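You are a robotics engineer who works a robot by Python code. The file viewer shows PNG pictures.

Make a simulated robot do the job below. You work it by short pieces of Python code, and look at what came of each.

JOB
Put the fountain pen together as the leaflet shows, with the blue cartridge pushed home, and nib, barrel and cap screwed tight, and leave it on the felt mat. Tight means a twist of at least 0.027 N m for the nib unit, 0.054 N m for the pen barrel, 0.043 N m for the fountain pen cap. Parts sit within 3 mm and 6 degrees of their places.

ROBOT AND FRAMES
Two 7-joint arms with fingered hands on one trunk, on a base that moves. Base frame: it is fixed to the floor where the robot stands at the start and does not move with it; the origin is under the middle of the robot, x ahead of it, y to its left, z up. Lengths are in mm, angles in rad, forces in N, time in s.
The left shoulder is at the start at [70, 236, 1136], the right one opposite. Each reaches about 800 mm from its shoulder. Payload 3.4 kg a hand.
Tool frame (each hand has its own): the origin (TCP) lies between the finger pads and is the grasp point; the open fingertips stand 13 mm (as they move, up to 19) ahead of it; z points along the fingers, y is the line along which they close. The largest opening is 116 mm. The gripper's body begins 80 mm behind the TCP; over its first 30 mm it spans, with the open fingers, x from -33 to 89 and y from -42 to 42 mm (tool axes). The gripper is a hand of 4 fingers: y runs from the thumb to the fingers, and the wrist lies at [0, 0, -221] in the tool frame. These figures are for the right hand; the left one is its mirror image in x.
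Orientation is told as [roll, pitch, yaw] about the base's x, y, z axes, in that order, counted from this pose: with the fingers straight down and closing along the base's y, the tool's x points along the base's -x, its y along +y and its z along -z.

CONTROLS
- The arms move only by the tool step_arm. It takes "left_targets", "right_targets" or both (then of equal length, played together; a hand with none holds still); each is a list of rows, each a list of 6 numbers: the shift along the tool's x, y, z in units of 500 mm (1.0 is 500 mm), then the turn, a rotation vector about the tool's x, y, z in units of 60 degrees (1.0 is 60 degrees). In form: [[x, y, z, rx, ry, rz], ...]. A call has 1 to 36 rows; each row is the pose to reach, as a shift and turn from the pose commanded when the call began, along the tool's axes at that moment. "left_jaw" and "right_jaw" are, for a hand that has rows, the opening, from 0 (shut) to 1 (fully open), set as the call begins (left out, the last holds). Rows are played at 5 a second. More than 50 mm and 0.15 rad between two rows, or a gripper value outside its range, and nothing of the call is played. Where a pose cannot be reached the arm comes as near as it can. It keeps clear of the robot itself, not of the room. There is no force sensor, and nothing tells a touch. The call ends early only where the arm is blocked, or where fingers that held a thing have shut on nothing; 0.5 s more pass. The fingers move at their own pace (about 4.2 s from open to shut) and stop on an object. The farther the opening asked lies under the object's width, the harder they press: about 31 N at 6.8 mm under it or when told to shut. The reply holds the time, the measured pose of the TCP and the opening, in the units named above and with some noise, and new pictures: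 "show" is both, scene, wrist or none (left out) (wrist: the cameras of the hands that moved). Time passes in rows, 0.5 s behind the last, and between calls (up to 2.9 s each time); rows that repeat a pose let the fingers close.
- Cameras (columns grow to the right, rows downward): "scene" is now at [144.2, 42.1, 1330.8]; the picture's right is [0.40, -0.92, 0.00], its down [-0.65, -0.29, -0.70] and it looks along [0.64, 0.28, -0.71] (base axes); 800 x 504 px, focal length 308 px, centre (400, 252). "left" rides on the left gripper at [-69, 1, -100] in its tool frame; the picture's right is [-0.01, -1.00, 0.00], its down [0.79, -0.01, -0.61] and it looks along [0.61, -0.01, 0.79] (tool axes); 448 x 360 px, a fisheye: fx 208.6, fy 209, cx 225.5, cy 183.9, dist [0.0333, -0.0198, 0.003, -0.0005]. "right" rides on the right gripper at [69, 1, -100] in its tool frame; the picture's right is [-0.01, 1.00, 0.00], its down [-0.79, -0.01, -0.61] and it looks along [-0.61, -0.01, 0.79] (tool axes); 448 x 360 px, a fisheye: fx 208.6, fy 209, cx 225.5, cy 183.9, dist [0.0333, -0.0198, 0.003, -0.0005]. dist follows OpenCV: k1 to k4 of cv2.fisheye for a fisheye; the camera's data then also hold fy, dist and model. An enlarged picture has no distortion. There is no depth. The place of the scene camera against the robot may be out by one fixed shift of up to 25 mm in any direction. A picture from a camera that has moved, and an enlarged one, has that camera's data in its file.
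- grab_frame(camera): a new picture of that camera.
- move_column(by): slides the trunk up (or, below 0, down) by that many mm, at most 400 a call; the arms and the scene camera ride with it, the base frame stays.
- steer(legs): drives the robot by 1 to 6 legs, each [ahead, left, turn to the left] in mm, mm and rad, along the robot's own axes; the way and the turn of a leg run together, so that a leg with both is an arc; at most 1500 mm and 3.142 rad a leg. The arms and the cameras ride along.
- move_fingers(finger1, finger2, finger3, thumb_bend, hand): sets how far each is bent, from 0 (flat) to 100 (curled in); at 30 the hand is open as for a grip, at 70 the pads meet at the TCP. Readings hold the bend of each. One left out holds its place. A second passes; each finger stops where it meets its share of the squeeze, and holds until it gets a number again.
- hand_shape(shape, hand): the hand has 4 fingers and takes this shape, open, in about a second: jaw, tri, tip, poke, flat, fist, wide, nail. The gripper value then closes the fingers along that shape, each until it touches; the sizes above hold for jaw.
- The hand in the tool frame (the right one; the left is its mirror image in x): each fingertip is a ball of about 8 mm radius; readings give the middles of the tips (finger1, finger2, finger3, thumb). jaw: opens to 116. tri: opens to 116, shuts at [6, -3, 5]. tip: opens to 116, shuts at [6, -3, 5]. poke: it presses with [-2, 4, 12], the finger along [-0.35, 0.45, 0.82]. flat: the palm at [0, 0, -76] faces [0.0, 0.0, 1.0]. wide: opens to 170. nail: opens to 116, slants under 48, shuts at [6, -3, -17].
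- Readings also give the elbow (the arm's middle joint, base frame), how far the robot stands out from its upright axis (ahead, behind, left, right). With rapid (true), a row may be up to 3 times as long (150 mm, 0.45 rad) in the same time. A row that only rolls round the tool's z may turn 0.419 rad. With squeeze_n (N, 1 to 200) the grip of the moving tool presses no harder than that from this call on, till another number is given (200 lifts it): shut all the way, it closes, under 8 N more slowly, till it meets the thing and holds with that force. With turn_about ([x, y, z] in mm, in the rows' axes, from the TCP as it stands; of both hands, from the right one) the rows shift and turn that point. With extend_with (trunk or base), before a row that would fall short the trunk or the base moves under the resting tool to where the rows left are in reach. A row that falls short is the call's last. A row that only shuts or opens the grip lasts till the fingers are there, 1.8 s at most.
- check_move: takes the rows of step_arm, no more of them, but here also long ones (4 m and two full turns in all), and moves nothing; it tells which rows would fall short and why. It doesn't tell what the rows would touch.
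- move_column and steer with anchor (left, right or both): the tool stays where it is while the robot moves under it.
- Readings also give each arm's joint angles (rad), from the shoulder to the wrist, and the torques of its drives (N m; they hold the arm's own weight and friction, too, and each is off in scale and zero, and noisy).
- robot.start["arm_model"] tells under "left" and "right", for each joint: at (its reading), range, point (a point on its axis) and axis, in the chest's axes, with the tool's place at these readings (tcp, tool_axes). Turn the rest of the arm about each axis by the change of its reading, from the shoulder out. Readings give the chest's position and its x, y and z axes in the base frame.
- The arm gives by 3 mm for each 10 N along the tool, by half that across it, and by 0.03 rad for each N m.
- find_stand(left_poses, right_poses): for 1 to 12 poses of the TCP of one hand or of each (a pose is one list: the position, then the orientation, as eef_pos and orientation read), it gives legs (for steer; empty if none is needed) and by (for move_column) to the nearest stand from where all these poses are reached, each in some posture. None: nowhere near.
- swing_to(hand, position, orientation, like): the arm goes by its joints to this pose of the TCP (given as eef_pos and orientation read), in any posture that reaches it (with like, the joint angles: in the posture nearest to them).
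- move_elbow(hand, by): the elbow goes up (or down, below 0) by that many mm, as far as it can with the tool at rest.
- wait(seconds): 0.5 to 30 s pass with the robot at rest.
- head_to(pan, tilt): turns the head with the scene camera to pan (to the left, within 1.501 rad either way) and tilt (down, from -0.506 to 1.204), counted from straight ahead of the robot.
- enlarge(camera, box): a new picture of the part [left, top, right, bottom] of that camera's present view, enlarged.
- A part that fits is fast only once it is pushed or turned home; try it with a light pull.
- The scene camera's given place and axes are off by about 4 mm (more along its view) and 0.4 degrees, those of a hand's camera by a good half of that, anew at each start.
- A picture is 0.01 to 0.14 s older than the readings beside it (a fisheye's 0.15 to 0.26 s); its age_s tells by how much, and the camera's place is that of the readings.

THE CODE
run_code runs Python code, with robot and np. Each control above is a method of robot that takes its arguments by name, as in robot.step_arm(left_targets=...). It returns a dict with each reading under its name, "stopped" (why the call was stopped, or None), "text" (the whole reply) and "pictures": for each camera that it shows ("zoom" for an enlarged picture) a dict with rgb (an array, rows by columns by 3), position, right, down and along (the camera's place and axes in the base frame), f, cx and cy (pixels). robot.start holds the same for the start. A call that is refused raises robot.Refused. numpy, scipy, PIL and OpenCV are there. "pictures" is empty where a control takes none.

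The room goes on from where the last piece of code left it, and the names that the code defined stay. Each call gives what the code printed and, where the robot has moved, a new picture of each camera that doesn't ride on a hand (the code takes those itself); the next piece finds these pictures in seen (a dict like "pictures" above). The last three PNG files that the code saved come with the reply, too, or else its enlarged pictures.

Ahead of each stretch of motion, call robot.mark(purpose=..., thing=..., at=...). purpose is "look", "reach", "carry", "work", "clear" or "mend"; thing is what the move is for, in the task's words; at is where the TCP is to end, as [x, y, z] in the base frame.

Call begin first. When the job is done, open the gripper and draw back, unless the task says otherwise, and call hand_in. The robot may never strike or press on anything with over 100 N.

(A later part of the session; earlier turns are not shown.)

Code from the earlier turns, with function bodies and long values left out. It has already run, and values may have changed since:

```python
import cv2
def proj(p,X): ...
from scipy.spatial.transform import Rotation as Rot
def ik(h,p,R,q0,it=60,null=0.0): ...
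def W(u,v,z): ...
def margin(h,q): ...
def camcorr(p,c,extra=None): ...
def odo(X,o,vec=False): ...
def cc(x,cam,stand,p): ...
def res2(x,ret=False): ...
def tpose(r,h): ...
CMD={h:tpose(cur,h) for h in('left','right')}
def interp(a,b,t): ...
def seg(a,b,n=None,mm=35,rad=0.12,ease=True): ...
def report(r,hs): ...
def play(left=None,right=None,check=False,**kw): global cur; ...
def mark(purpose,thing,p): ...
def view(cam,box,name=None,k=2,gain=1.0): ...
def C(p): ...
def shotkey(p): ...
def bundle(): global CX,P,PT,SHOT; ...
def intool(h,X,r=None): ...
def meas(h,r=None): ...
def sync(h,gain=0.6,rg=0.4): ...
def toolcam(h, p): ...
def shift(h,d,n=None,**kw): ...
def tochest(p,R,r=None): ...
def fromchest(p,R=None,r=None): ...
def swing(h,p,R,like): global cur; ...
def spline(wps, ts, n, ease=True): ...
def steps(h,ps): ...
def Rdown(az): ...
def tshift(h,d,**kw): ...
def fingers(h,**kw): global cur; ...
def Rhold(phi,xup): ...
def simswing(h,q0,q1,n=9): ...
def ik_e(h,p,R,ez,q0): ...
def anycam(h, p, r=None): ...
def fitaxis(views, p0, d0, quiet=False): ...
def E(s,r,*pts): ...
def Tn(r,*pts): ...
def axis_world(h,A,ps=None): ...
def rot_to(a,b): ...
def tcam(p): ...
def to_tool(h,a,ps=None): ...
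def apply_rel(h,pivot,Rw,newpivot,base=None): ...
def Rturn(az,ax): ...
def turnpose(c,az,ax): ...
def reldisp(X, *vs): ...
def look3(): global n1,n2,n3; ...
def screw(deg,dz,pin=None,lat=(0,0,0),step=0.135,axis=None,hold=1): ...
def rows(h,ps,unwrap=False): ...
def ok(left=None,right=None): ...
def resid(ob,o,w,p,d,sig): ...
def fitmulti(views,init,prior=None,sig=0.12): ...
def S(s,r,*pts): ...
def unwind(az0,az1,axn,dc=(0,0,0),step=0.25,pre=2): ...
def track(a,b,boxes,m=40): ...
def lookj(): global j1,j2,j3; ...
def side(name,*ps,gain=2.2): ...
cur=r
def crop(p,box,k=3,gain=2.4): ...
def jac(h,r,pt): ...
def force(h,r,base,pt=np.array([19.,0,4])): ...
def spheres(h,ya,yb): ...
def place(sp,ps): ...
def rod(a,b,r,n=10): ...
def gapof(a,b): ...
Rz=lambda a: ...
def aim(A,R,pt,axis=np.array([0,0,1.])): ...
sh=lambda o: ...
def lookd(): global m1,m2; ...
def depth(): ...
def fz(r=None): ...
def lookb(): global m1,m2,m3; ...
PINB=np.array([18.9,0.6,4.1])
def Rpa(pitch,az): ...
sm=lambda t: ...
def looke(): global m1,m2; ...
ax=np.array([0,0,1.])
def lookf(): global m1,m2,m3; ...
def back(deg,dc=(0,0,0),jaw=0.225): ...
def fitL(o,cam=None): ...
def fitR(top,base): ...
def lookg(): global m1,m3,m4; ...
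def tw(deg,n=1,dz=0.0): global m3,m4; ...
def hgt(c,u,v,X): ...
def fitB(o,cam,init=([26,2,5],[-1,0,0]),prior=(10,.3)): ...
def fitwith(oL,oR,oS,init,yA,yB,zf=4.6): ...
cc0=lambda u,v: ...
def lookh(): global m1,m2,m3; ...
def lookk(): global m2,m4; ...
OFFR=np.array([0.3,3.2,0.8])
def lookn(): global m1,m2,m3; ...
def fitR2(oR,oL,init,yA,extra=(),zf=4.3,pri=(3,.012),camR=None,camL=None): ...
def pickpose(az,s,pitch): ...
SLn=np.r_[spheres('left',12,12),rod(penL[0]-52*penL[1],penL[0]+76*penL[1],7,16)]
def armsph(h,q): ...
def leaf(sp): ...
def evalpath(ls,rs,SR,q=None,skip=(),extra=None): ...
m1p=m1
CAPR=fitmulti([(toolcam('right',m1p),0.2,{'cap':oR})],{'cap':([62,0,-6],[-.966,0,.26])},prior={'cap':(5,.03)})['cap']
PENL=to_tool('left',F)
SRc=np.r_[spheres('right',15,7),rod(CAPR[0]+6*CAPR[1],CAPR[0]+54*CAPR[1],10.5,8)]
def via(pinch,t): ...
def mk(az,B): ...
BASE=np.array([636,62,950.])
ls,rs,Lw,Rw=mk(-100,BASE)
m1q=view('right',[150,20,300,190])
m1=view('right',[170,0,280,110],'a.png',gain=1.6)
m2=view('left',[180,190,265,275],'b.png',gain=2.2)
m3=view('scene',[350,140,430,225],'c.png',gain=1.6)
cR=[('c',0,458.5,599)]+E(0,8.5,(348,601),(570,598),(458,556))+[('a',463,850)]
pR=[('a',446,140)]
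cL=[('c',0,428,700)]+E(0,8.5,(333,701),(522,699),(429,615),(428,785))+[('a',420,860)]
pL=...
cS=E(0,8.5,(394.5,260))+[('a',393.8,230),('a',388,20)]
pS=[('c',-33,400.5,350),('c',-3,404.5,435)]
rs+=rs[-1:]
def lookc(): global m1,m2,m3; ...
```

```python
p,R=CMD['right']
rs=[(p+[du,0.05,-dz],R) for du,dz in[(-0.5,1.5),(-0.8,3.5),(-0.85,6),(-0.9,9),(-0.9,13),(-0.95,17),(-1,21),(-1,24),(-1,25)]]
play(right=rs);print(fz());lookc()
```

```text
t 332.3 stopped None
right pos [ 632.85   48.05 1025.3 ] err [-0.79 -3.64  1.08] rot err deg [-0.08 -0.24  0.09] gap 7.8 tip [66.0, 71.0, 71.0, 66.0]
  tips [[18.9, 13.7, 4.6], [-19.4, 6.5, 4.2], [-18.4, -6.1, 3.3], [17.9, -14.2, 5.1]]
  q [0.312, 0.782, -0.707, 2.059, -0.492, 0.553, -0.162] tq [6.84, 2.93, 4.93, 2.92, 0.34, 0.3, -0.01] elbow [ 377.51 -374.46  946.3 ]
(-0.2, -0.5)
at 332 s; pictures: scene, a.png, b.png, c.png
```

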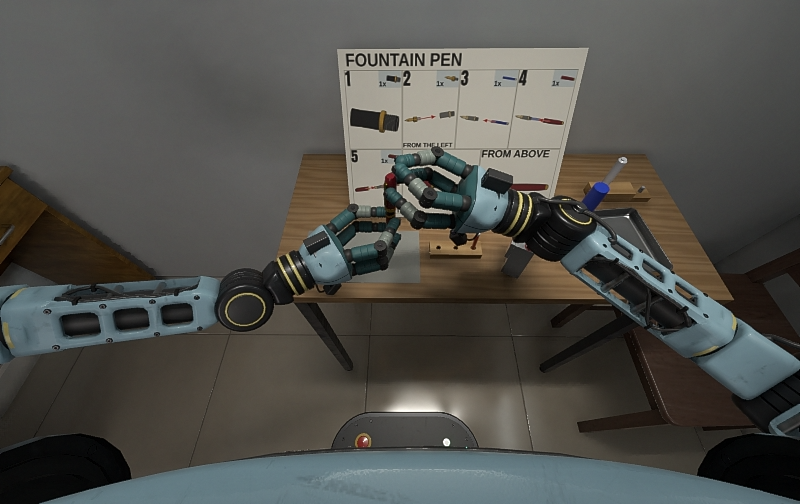

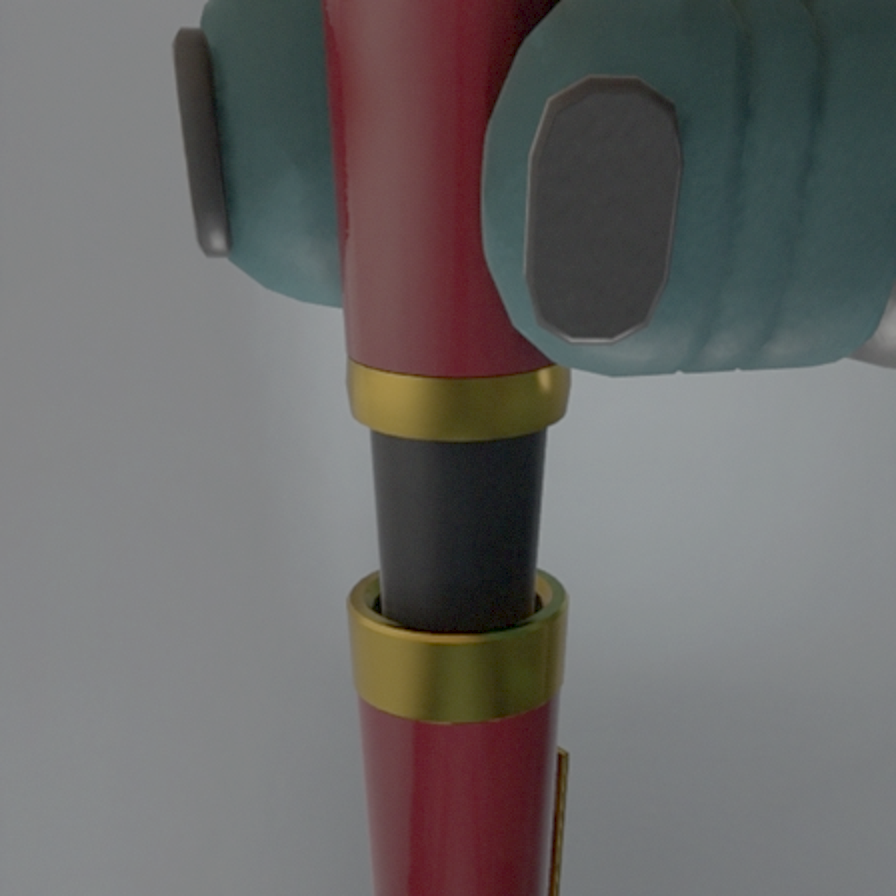

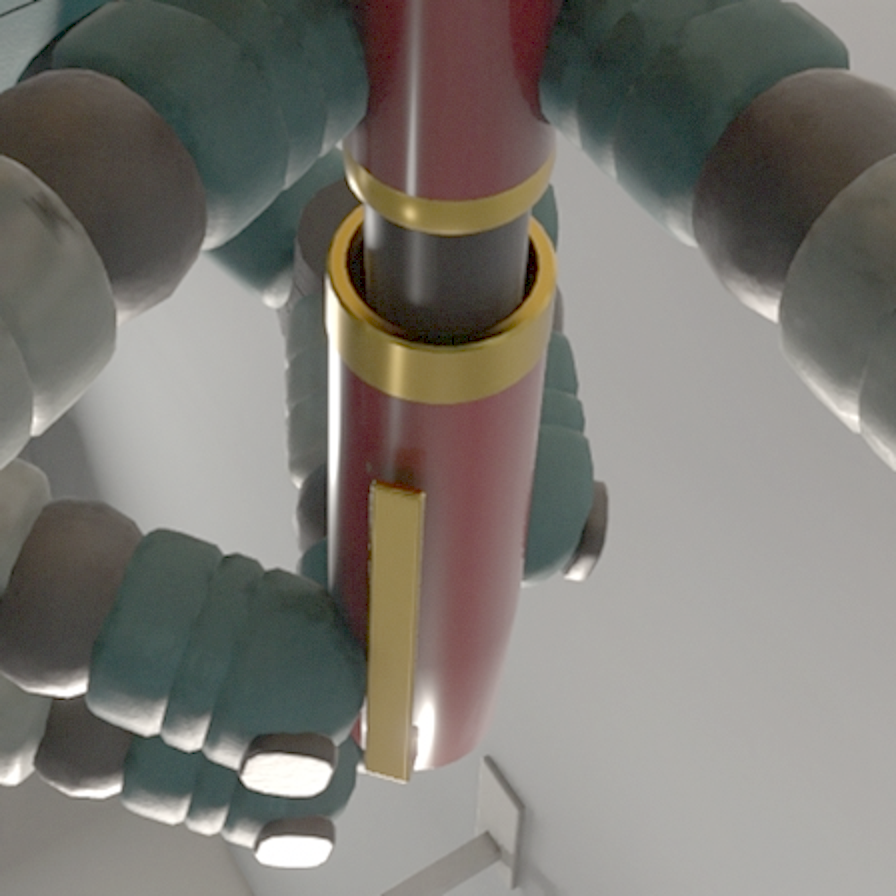

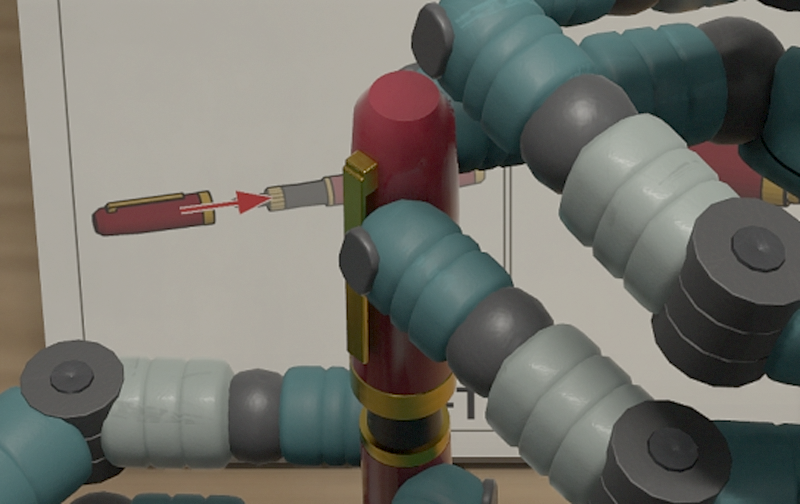

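```python
p,R=CMD['right']
rs=[(p+[0.1,dv,-dz],R) for dv,dz in[(0.5,1.5),(0.8,3.5),(0.9,5.5),(0.9,7),(0.9,8)]]
play(right=rs);print(fz());lookc()
```

```text
t 333.8 stopped None
right pos [ 632.61   51.07 1018.  ] err [-1.13 -1.52  1.78] rot err deg [ 0.04 -0.23  0.1 ] gap 7.7 tip [67.0, 71.0, 71.0, 66.0]
  tips [[18.6, 12.9, 4.3], [-19.4, 6.5, 4.2], [-18.4, -6.1, 3.3], [17.9, -14.2, 5.1]]
  q [0.302, 0.764, -0.712, 2.04, -0.496, 0.567, -0.182] tq [5.74, 4.14, 4.12, 2.31, -0.02, 0.04, 0.04] elbow [ 376.39 -371.23  938.8 ]
(3.0, 2.4)
at 334 s; pictures: scene, a.png, b.png, c.png
```

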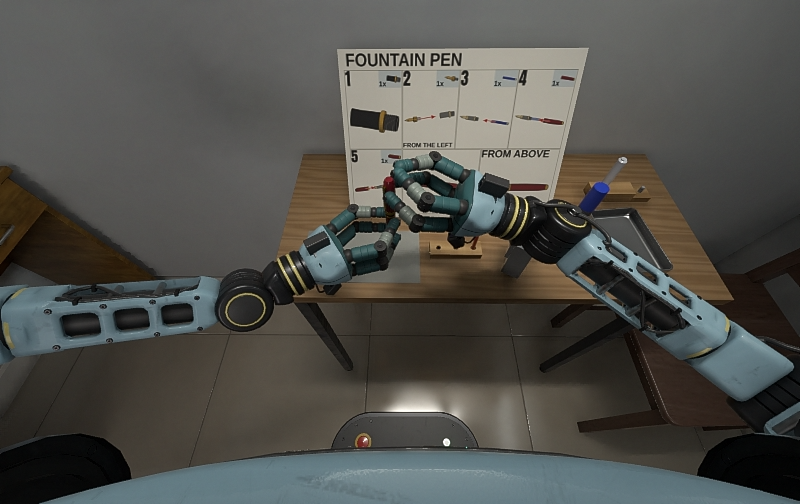

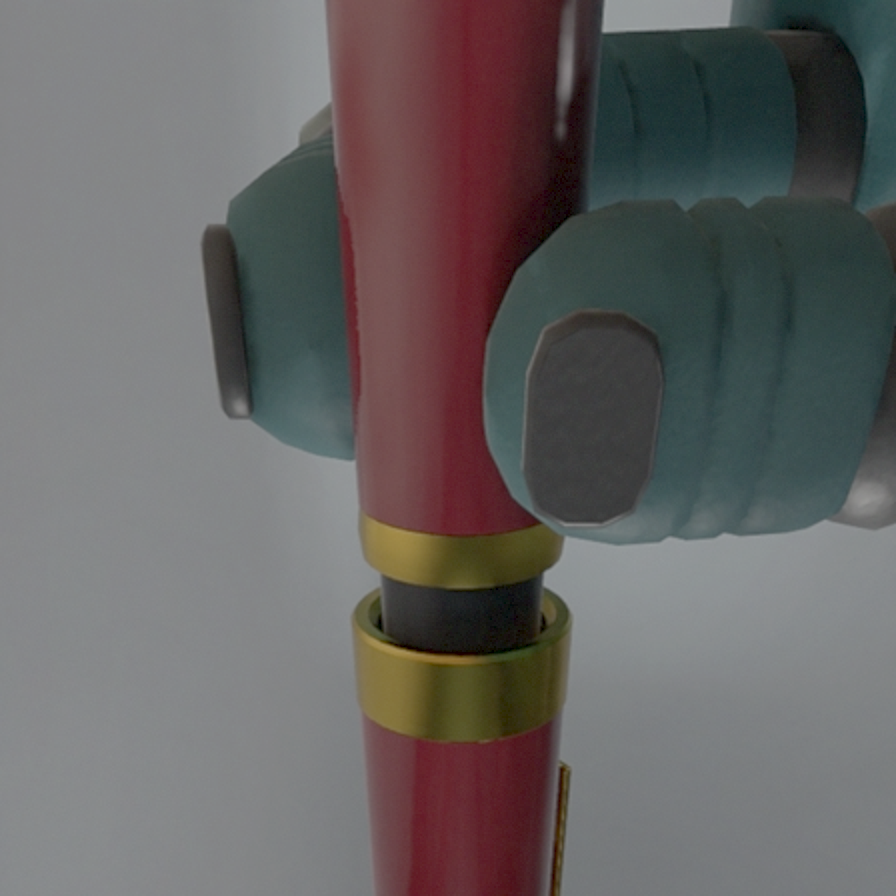

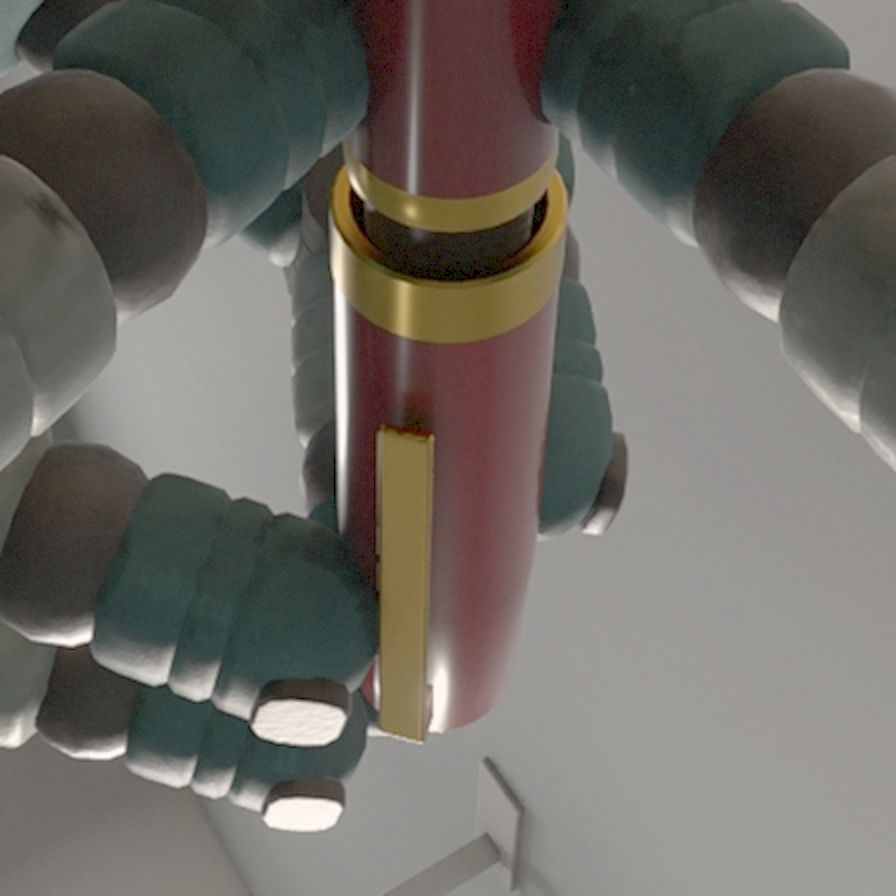

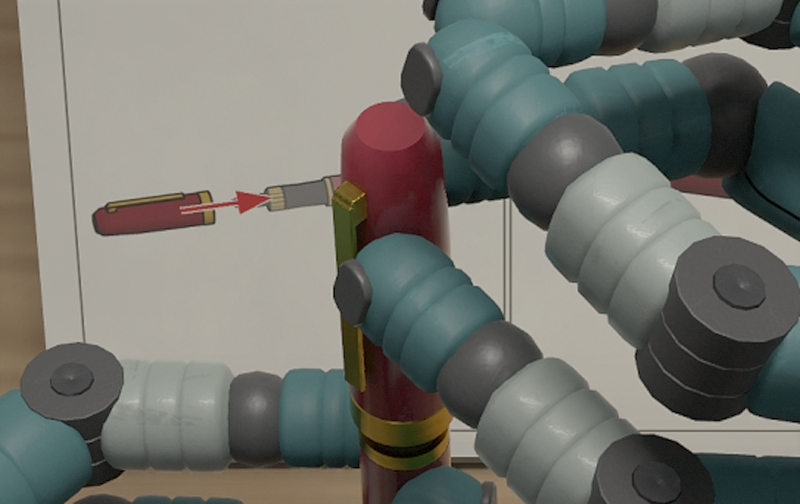

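```python
pm,Rm,dd=meas('right');capw=axis_world('right',CAPR,(pm,Rm));print('cap (right arm)',capw,capw[0]+44.5*capw[1])
pl,Rl,_=meas('left');penw=axis_world('left',PENL,(pl,Rl));print('pen (left arm)',penw,ax,OFFR)
c0=CMD['right'][0]+CMD['right'][1]@PINB;print('cmd pinch',c0)
c1=np.array([635.3,66.8,986.5])
N=32;rs=[CMD['right']]*3
dR0=Rot.from_matrix(CMD['right'][1]@Rpa(105,-100).T).as_rotvec()
for i in range(1,N+1):
    t=i/N;tp=min(1,t/0.55);tp=0.45*tp+0.55*sm(tp);ta=max(0,(t-0.36)/0.64);ta=0.5*ta+0.5*sm(ta)
    R=Rot.from_rotvec(dR0*(1-tp)).as_matrix()@Rpa(105*(1-tp),-100+250*ta)
    tz=sm(np.clip((t-0.35)/0.5,0,1));c=c0+(c1-c0)*np.array([tp,tp,tz])
    rs.append((c-R@PINB,R))
rs.append(rs[-1]);print(len(rs),steps('right',rs))
capS=np.r_[rod([635.3,65,962],[635.3,65,1011],8.5,10),rod([635.3-6.8,65+6.3,975],[635.3-6.8,65+6.3,1011],2.3,12)]
SL0=place(spheres('left',12,12),CMD['left']);SRo=spheres('right',25.5,25.5);q=np.array(cur['right_joint angles'])
for r_ in rs[2::2]:
    q,e=ik('right',*tochest(*r_),q);b=place(SRo,r_);print(q,round(gapof(b,capS),1),round(gapof(b,SL0)),round(leaf(b)))
print(ok(right=rs))
```

```text
cap (right arm) (array([634.74,  62.01, 956.26]), array([-0., -0.,  1.])) [ 634.57   61.98 1000.76]
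pen (left arm) (array([634.16,  63.47, 948.34]), array([-0.  ,  0.01, -1.  ])) [0. 0. 1.] [0.3 3.2 0.8]
cmd pinch [634.55  61.5  999.06]
36 (np.float64(4.6), 0.24)
[ 0.32  0.75 -0.72  2.02 -0.5   0.56 -0.17] 7.1 31 126
[ 0.53  0.89 -0.88  2.1  -0.6   0.44  0.05] 6.9 34 129
[ 0.92  1.   -1.19  2.16 -0.8   0.34  0.42] 6.7 35 131
[ 1.4   1.   -1.55  2.18 -1.09  0.35  0.91] 6.6 35 134
[ 1.69  0.9  -1.7   2.15 -1.26  0.51  1.26] 6.4 35 135
[ 1.85  0.75 -1.74  2.07 -1.27  0.73  1.42] 6.2 35 136
[ 1.91  0.57 -1.73  1.92 -1.18  0.97  1.37] 6.7 34 134
[ 1.91  0.38 -1.7   1.69 -1.08  1.26  1.  ] 6.9 33 129
[ 1.93  0.23 -1.7   1.6  -1.12  1.44  0.65] 6.1 32 139
[ 1.94  0.19 -1.69  1.64 -1.21  1.51  0.3 ] 5.3 28 144
[ 1.9   0.23 -1.65  1.68 -1.25  1.53 -0.15] 5.2 30 138
[ 1.86  0.26 -1.62  1.7  -1.29  1.56 -0.63] 5.3 23 144
[ 1.82  0.28 -1.59  1.7  -1.32  1.59 -1.12] 6.0 26 141
[ 1.79  0.29 -1.57  1.68 -1.35  1.61 -1.6 ] 6.8 23 131
[ 1.77  0.28 -1.55  1.65 -1.38  1.63 -2.06] 7.6 22 122
[ 1.75  0.26 -1.53  1.61 -1.4   1.65 -2.48] 7.1 23 119
[ 1.73  0.23 -1.52  1.57 -1.41  1.66 -2.84] 6.6 23 125
True
at 334 s; pictures: scene
```

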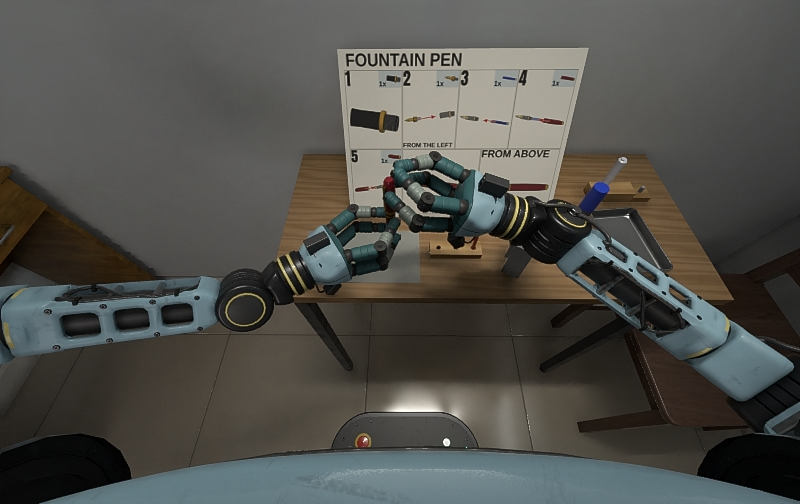

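```python
mark('reach','fountain pen cap',rs[-1][0])
m2p=m2
play(right=rs,right_jaw=0.33,rapid=True)
baseR=np.array(cur['right_joint torques']);print(fz())
def looka():
    global m1,m2,m3
    m1=view('right',[175,80,280,185],'a.png',gain=1.8)
    m2=view('left',[180,190,265,275],'b.png',gain=2.2)
    m3=view('scene',[335,165,445,235],'c.png',gain=1.6)
looka()
```

```text
t 342.1 stopped None
right pos [650.71  57.25 991.4 ] err [-0.66  0.42  0.8 ] rot err deg [-0.13  0.01  0.11] gap 38.8 tip [57.0, 57.0, 57.0, 57.0]
  tips [[19.7, 27.0, 5.0], [-18.7, 27.4, 5.4], [-19.1, -26.5, 4.1], [17.8, -27.1, 5.2]]
  q [1.712, 0.25, -1.487, 1.609, -1.433, 1.684, -2.817] tq [11.73, 1.41, 6.43, -1.9, -0.12, 0.08, 0.04] elbow [ 557.75 -233.33 1175.5 ]
(-0.1, -0.0)
at 342 s; pictures: scene, a.png, b.png, c.png
```

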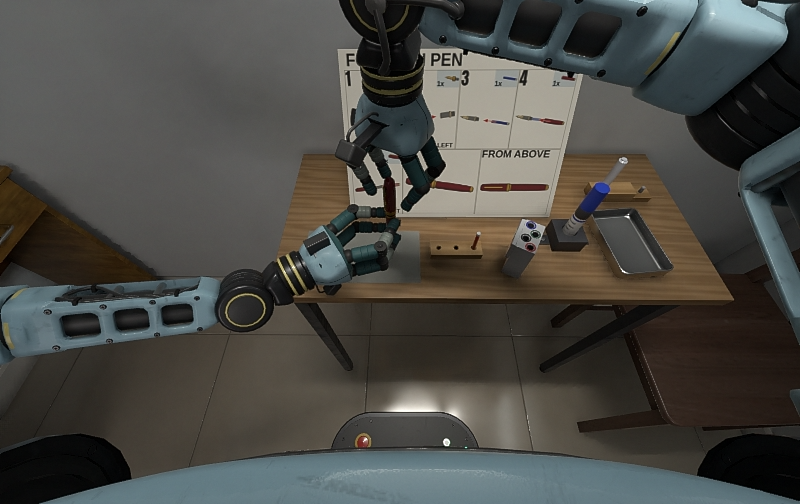

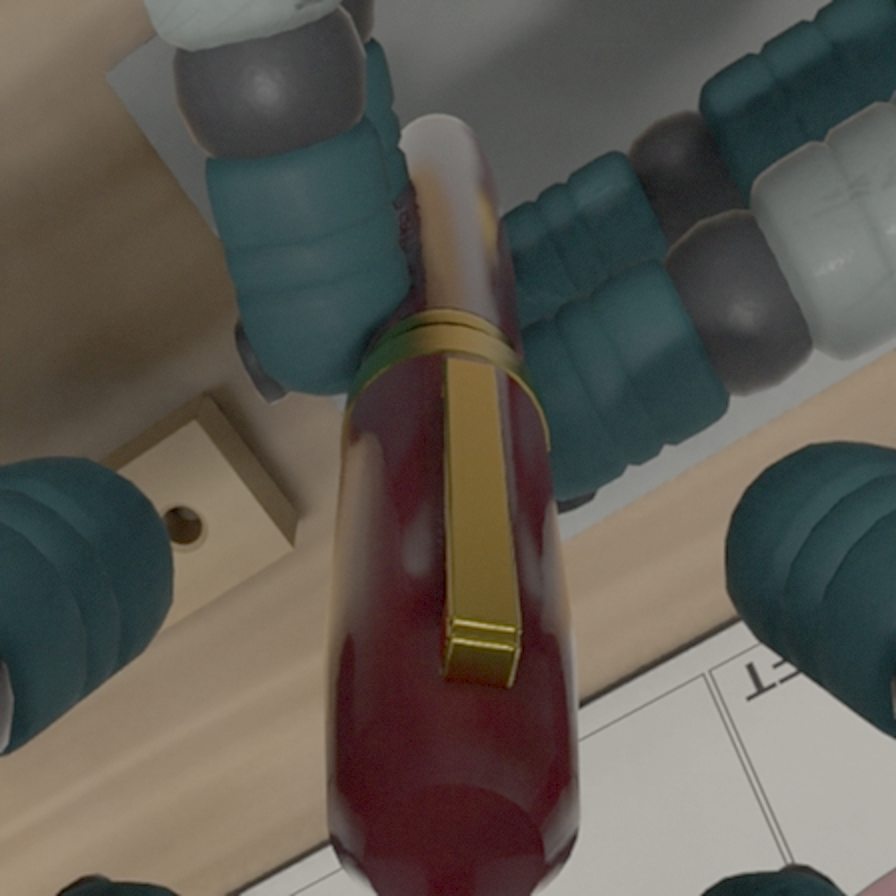

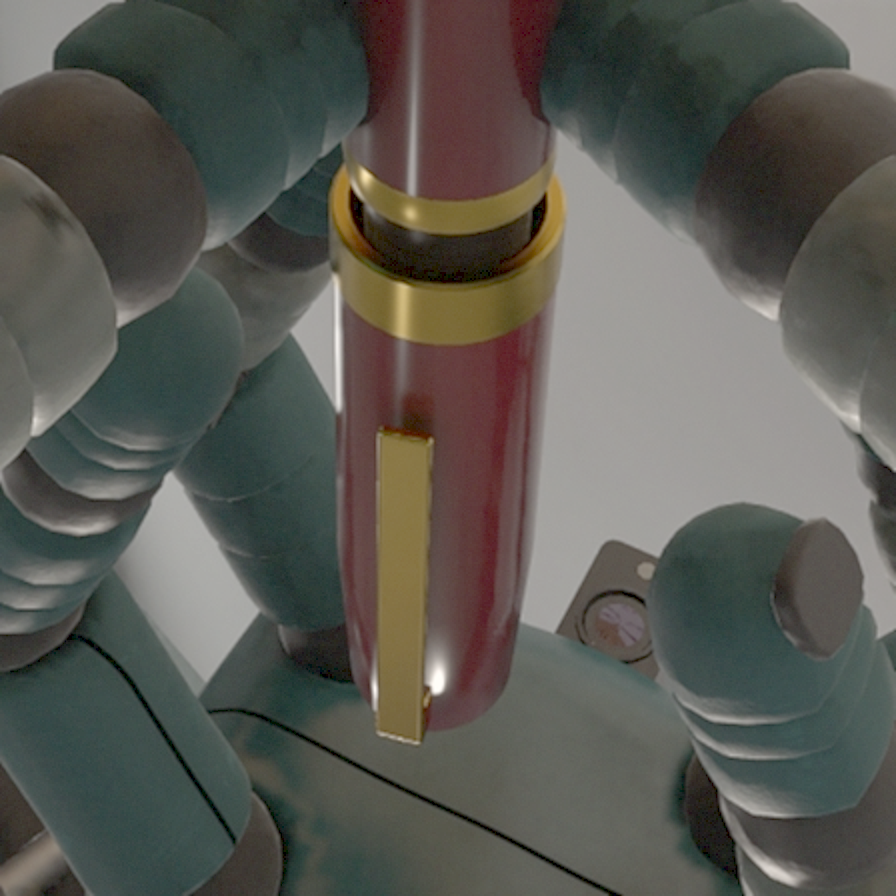

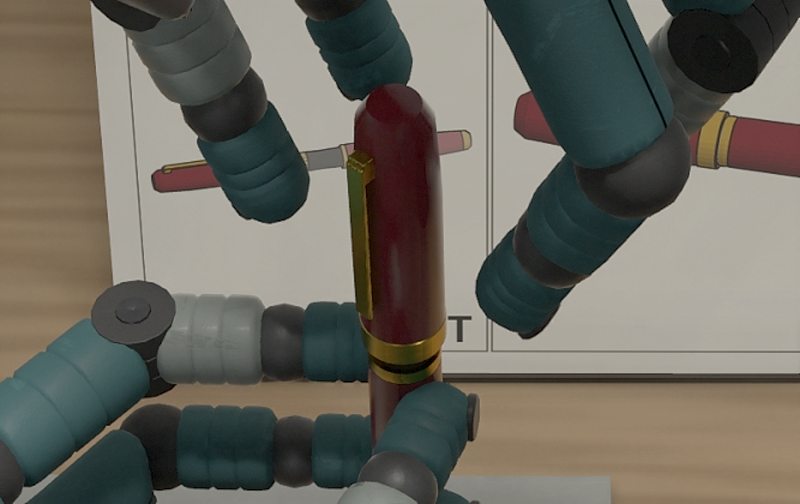

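```python
def Sp(*pts,r=8): return [('s',0,r)+tuple(p) for p in pts]
oR={'pen':[('c',62,461,862),('a',450,600)]+E(0,8.5,(440,323))+E(6,8.5,(446,352)),'f1':Sp((725,560),(760,472),(840,442)),'th':Sp((174,570),(140,490),(55,457))}
oL={'pen':E(0,8.5,(330,205),(566,210),(448,284))+E(6,8.5,(446,345))+[('a',434.5,550)],'f1':Sp((649,600),(745,503),(680,530)),'th':Sp((244,345),(215,280))}
oS={'pen':[('c',62,393,102),('a',403,329)]+E(0,8.5,(403,364)),'f1':[('c',0,269,183)],'th':[('c',0,518,289)]}
A,s,off=fitR2(oR,oL,([635,66,957],[0,0,1]),(27.3,-26.8),extra=[(tcam(m3),4,oS)],zf=4.8,pri=(3,.03))
print(A,tpose(cur,'right')[1]@off,tpose(cur,'right')[1]@A[1])
```

```text
cost 11.8 n 57 shifts [-0.6  -0.57 -0.19  0.75  2.22  1.22 -0.22  2.69  1.47] worst [47 33 48] [1.81 1.5  1.43]
pinch s 29.5 offset [-1.78 -0.22  0.03] mid [18.58  0.64  4.68] dir [-0.01  0.   -1.  ]
(array([17.24,  0.4 , 34.16]), array([-0.01,  0.  , -1.  ])) [ 1.43 -1.08 -0.02] [ 0.01 -0.    1.  ]
at 342 s; pictures: none, as the robot has not moved
```

```python
rs=shift('right',[1.05,-0.8,0],2);rs+=rs[-1:]*4
play(right=rs,right_jaw=0,squeeze_n=12);print(fz());m2p=m2;m1p=m1;looka()
print(track(m2p,m2,[(330,150,570,350),(350,600,520,750)]),track(m1p,m1,[(340,300,550,420),(430,600,540,700)]))
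```

```text
t 345.2 stopped None
right pos [650.47  54.84 990.6 ] err [-1.95 -1.19  0.  ] rot err deg [-0.19 -0.09  0.05] gap 6.8 tip [66.0, 72.0, 71.0, 66.0]
  tips [[18.3, 13.9, 4.8], [-19.3, 4.0, 3.8], [-19.2, -7.0, 4.2], [17.9, -12.9, 3.9]]
  q [1.71, 0.253, -1.489, 1.609, -1.436, 1.681, -2.819] tq [12.1, 1.61, 6.8, -1.37, -0.11, -0.03, 0.02] elbow [ 560.12 -236.01 1179.2 ]
(0.1, -1.0)
[(4, 0, 0.76), (6, 3, 0.87)] [(2, -18, 0.85), (16, -14, 0.87)]
at 345 s; pictures: scene, a.png, b.png, c.png
```

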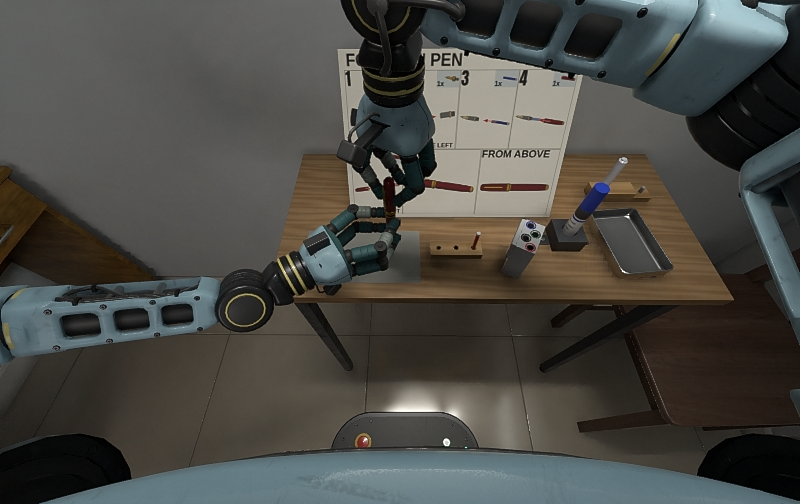

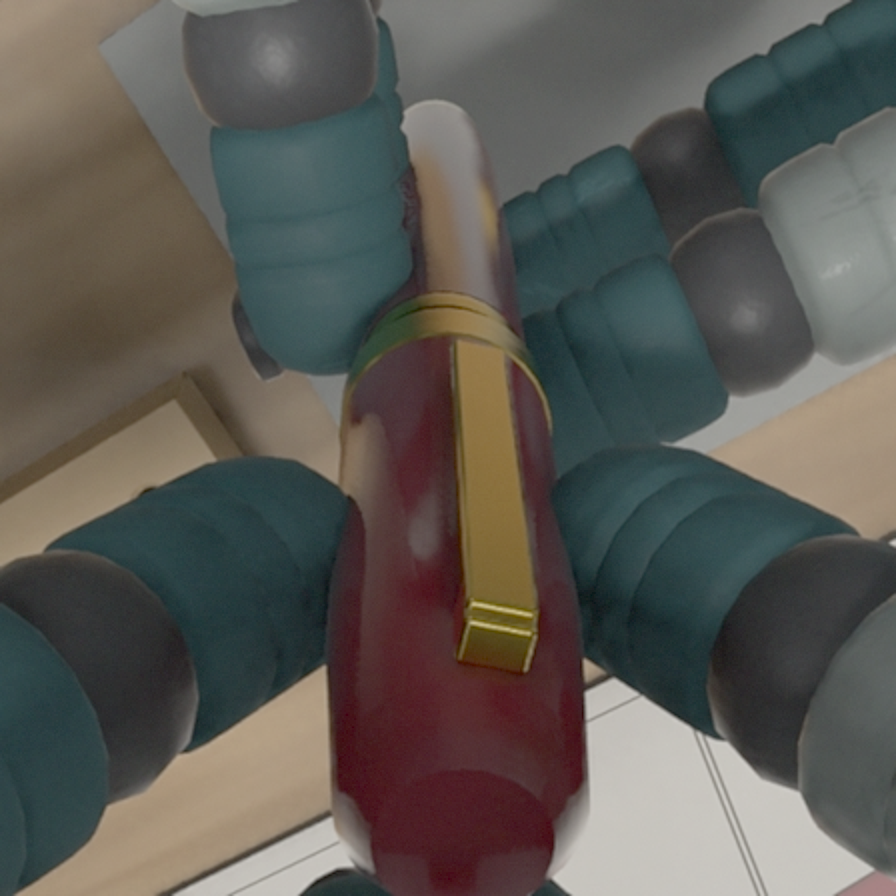

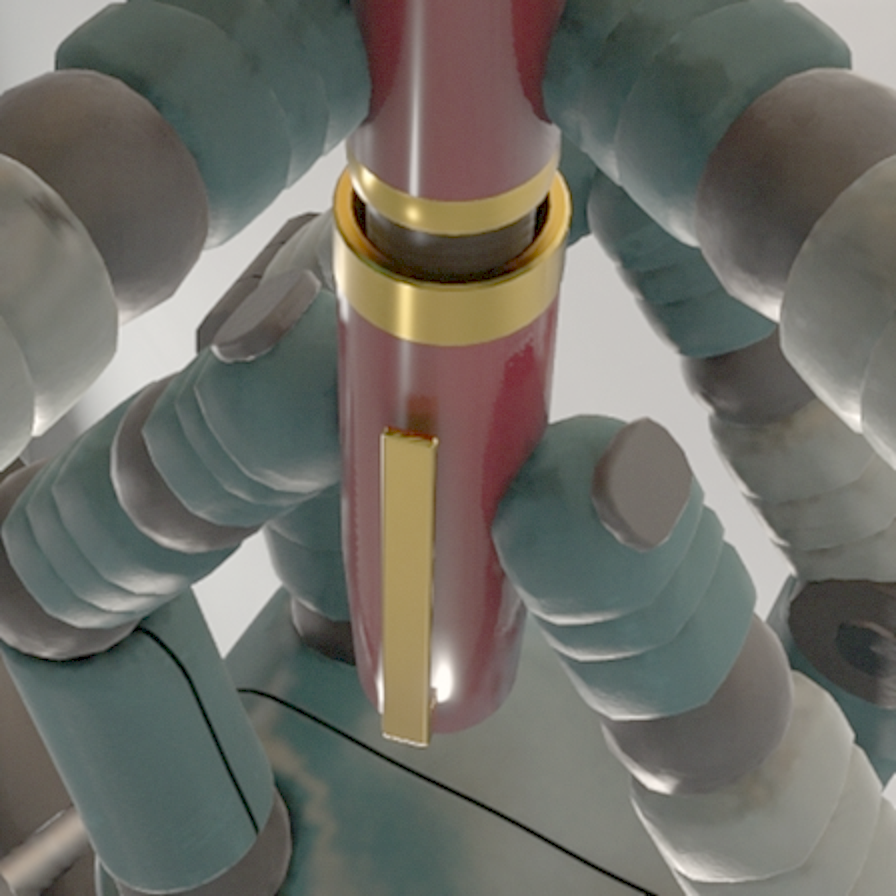

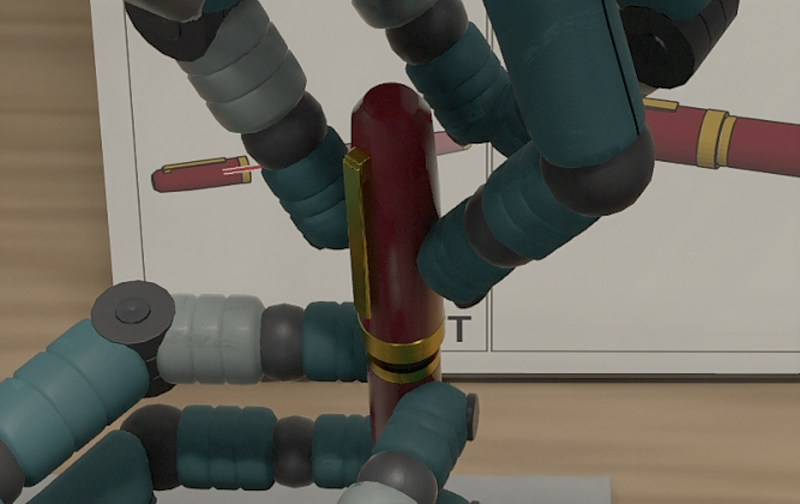

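```python
PC=np.array([18.4,0.6,4.2])
rs=screw(180,1.4,pin=PC,step=0.17)
mark('work','fountain pen cap',rs[-1][0])
assert ok(right=rs)
m2s=m2
play(right=rs,right_jaw=0,squeeze_n=15,rapid=True);print(fz());looka()
print(track(m2s,m2,[(370,180,530,240),(380,275,520,355)]))
```

```text
t 349.5 stopped None
right pos [621.02  74.7  990.  ] err [-0.13 -0.77  0.8 ] rot err deg [-0.21 -0.01  0.19] gap 7.1 tip [66.0, 72.0, 71.0, 66.0]
  tips [[18.3, 13.9, 4.8], [-19.3, 4.0, 3.8], [-19.2, -7.0, 4.2], [18.7, -12.4, 4.6]]
  q [1.883, 0.211, -1.655, 1.672, -1.271, 1.527, 0.393] tq [11.78, 3.07, 6.77, -3.01, -0.61, -0.33, 0.01] elbow [ 552.99 -223.95 1216.7 ]
(-0.4, -2.0)
[(4, 2, 0.59), (11, -9, 0.7)]
at 349 s; pictures: scene, a.png, b.png, c.png
```

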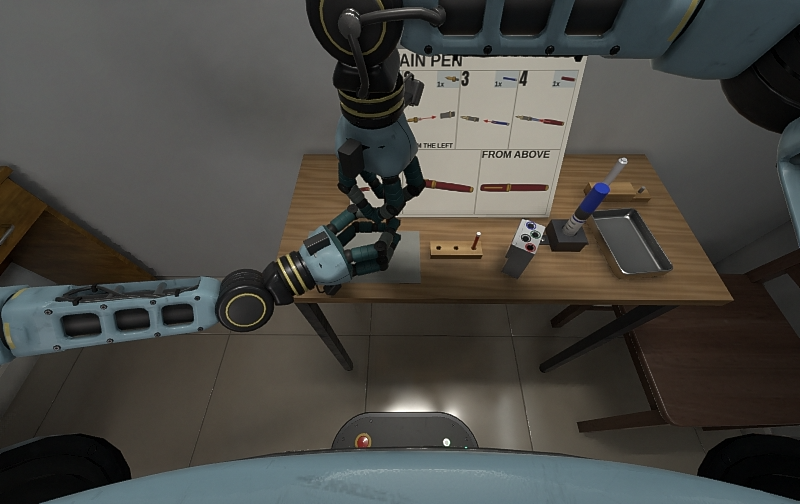

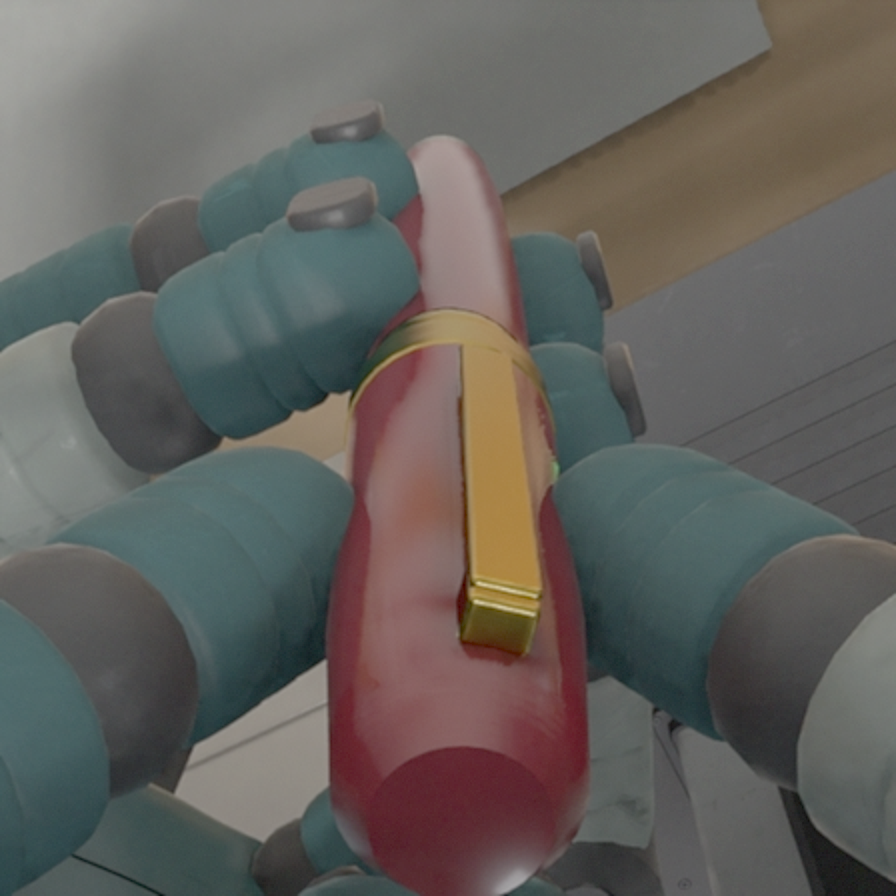

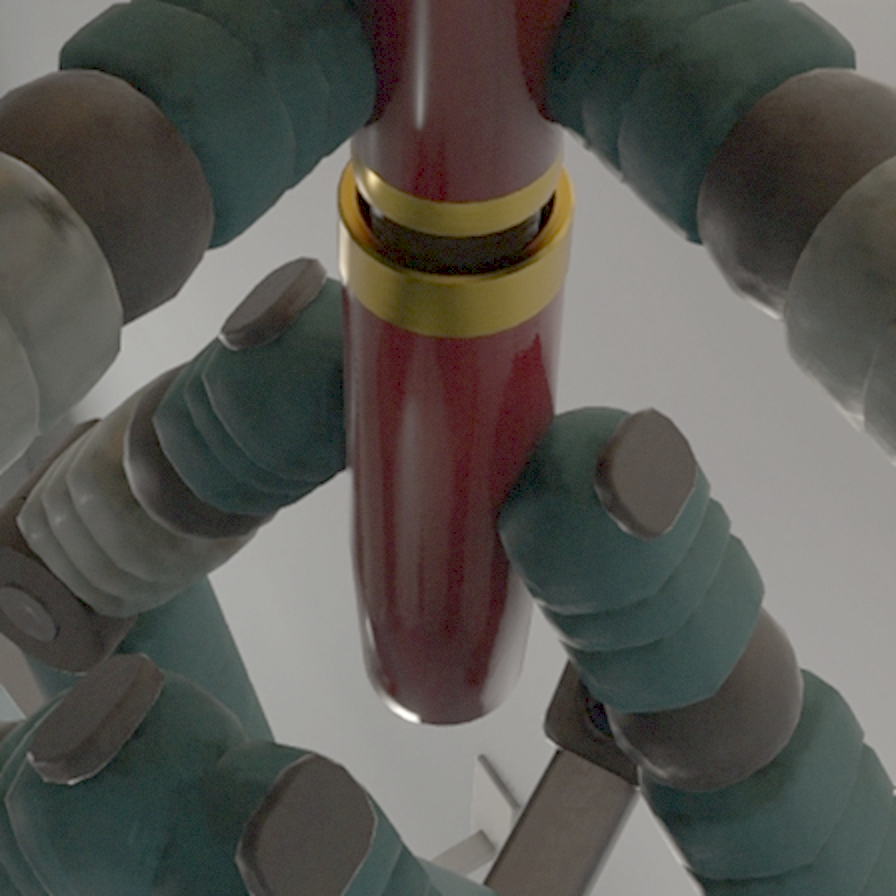

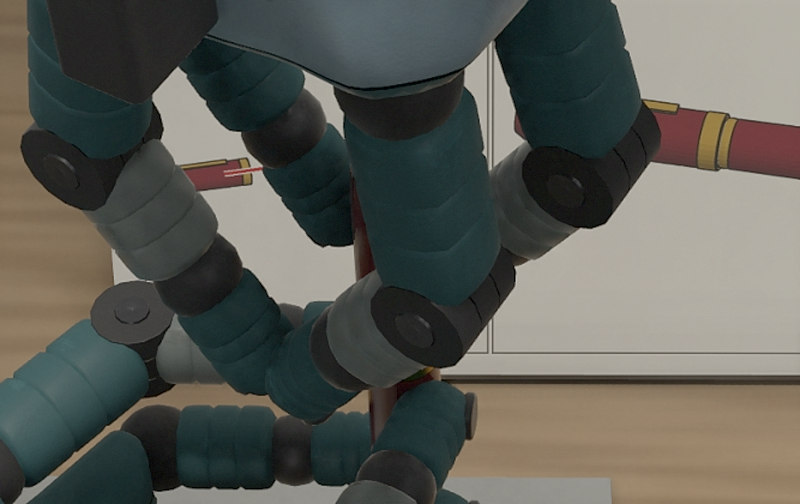

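```python
def edges(m,x0=440,x1=470):
    a=cv2.GaussianBlur(m['rgb'].astype(np.float32),(0,0),1)[150:400,x0:x1].mean(1);g=a[:,1]-a[:,2];d=np.gradient(g)
    from scipy.signal import find_peaks
    o=[]
    for sg in(1,-1):
        pk,_=find_peaks(sg*d,height=0.3*abs(d).max())
        for k in pk: o.append((round(150+k+0.5*(d[k-1]-d[k+1])/(d[k-1]-2*d[k]+d[k+1]),1),sg))
    return [(float(a),b) for a,b in sorted(o)]
print(edges(m2s,435,465),edges(m2))
rs=screw(146,0.7,pin=PC,step=0.17)
mark('work','fountain pen cap',rs[-1][0])
assert ok(right=rs)
play(right=rs,right_jaw=0,rapid=True);print(fz());looka()
print(edges(m2))
```

```text
[(201.2, 1), (233.9, -1), (284.0, 1), (345.0, -1)] [(203.0, 1), (235.3, -1), (275.8, 1), (336.4, -1)]
t 352.9 stopped None
right pos [653.67  65.39 988.3 ] err [-1.51 -1.04 -0.2 ] rot err deg [ 0.01 -0.17  0.03] gap 7.1 tip [67.0, 72.0, 71.0, 66.0]
  tips [[19.4, 13.5, 4.0], [-19.3, 4.0, 3.8], [-19.2, -7.0, 4.2], [17.2, -13.2, 3.7]]
  q [2.079, 0.169, -1.906, 1.571, -1.065, 1.356, 2.765] tq [11.79, 2.71, 4.99, -3.9, -0.18, 0.17, 0.12] elbow [ 534.01 -214.04 1261.6 ]
(-0.2, -0.1)
[(200.2, 1), (233.0, -1), (265.2, 1), (326.1, -1)]
at 353 s; pictures: scene, a.png, b.png, c.png
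```

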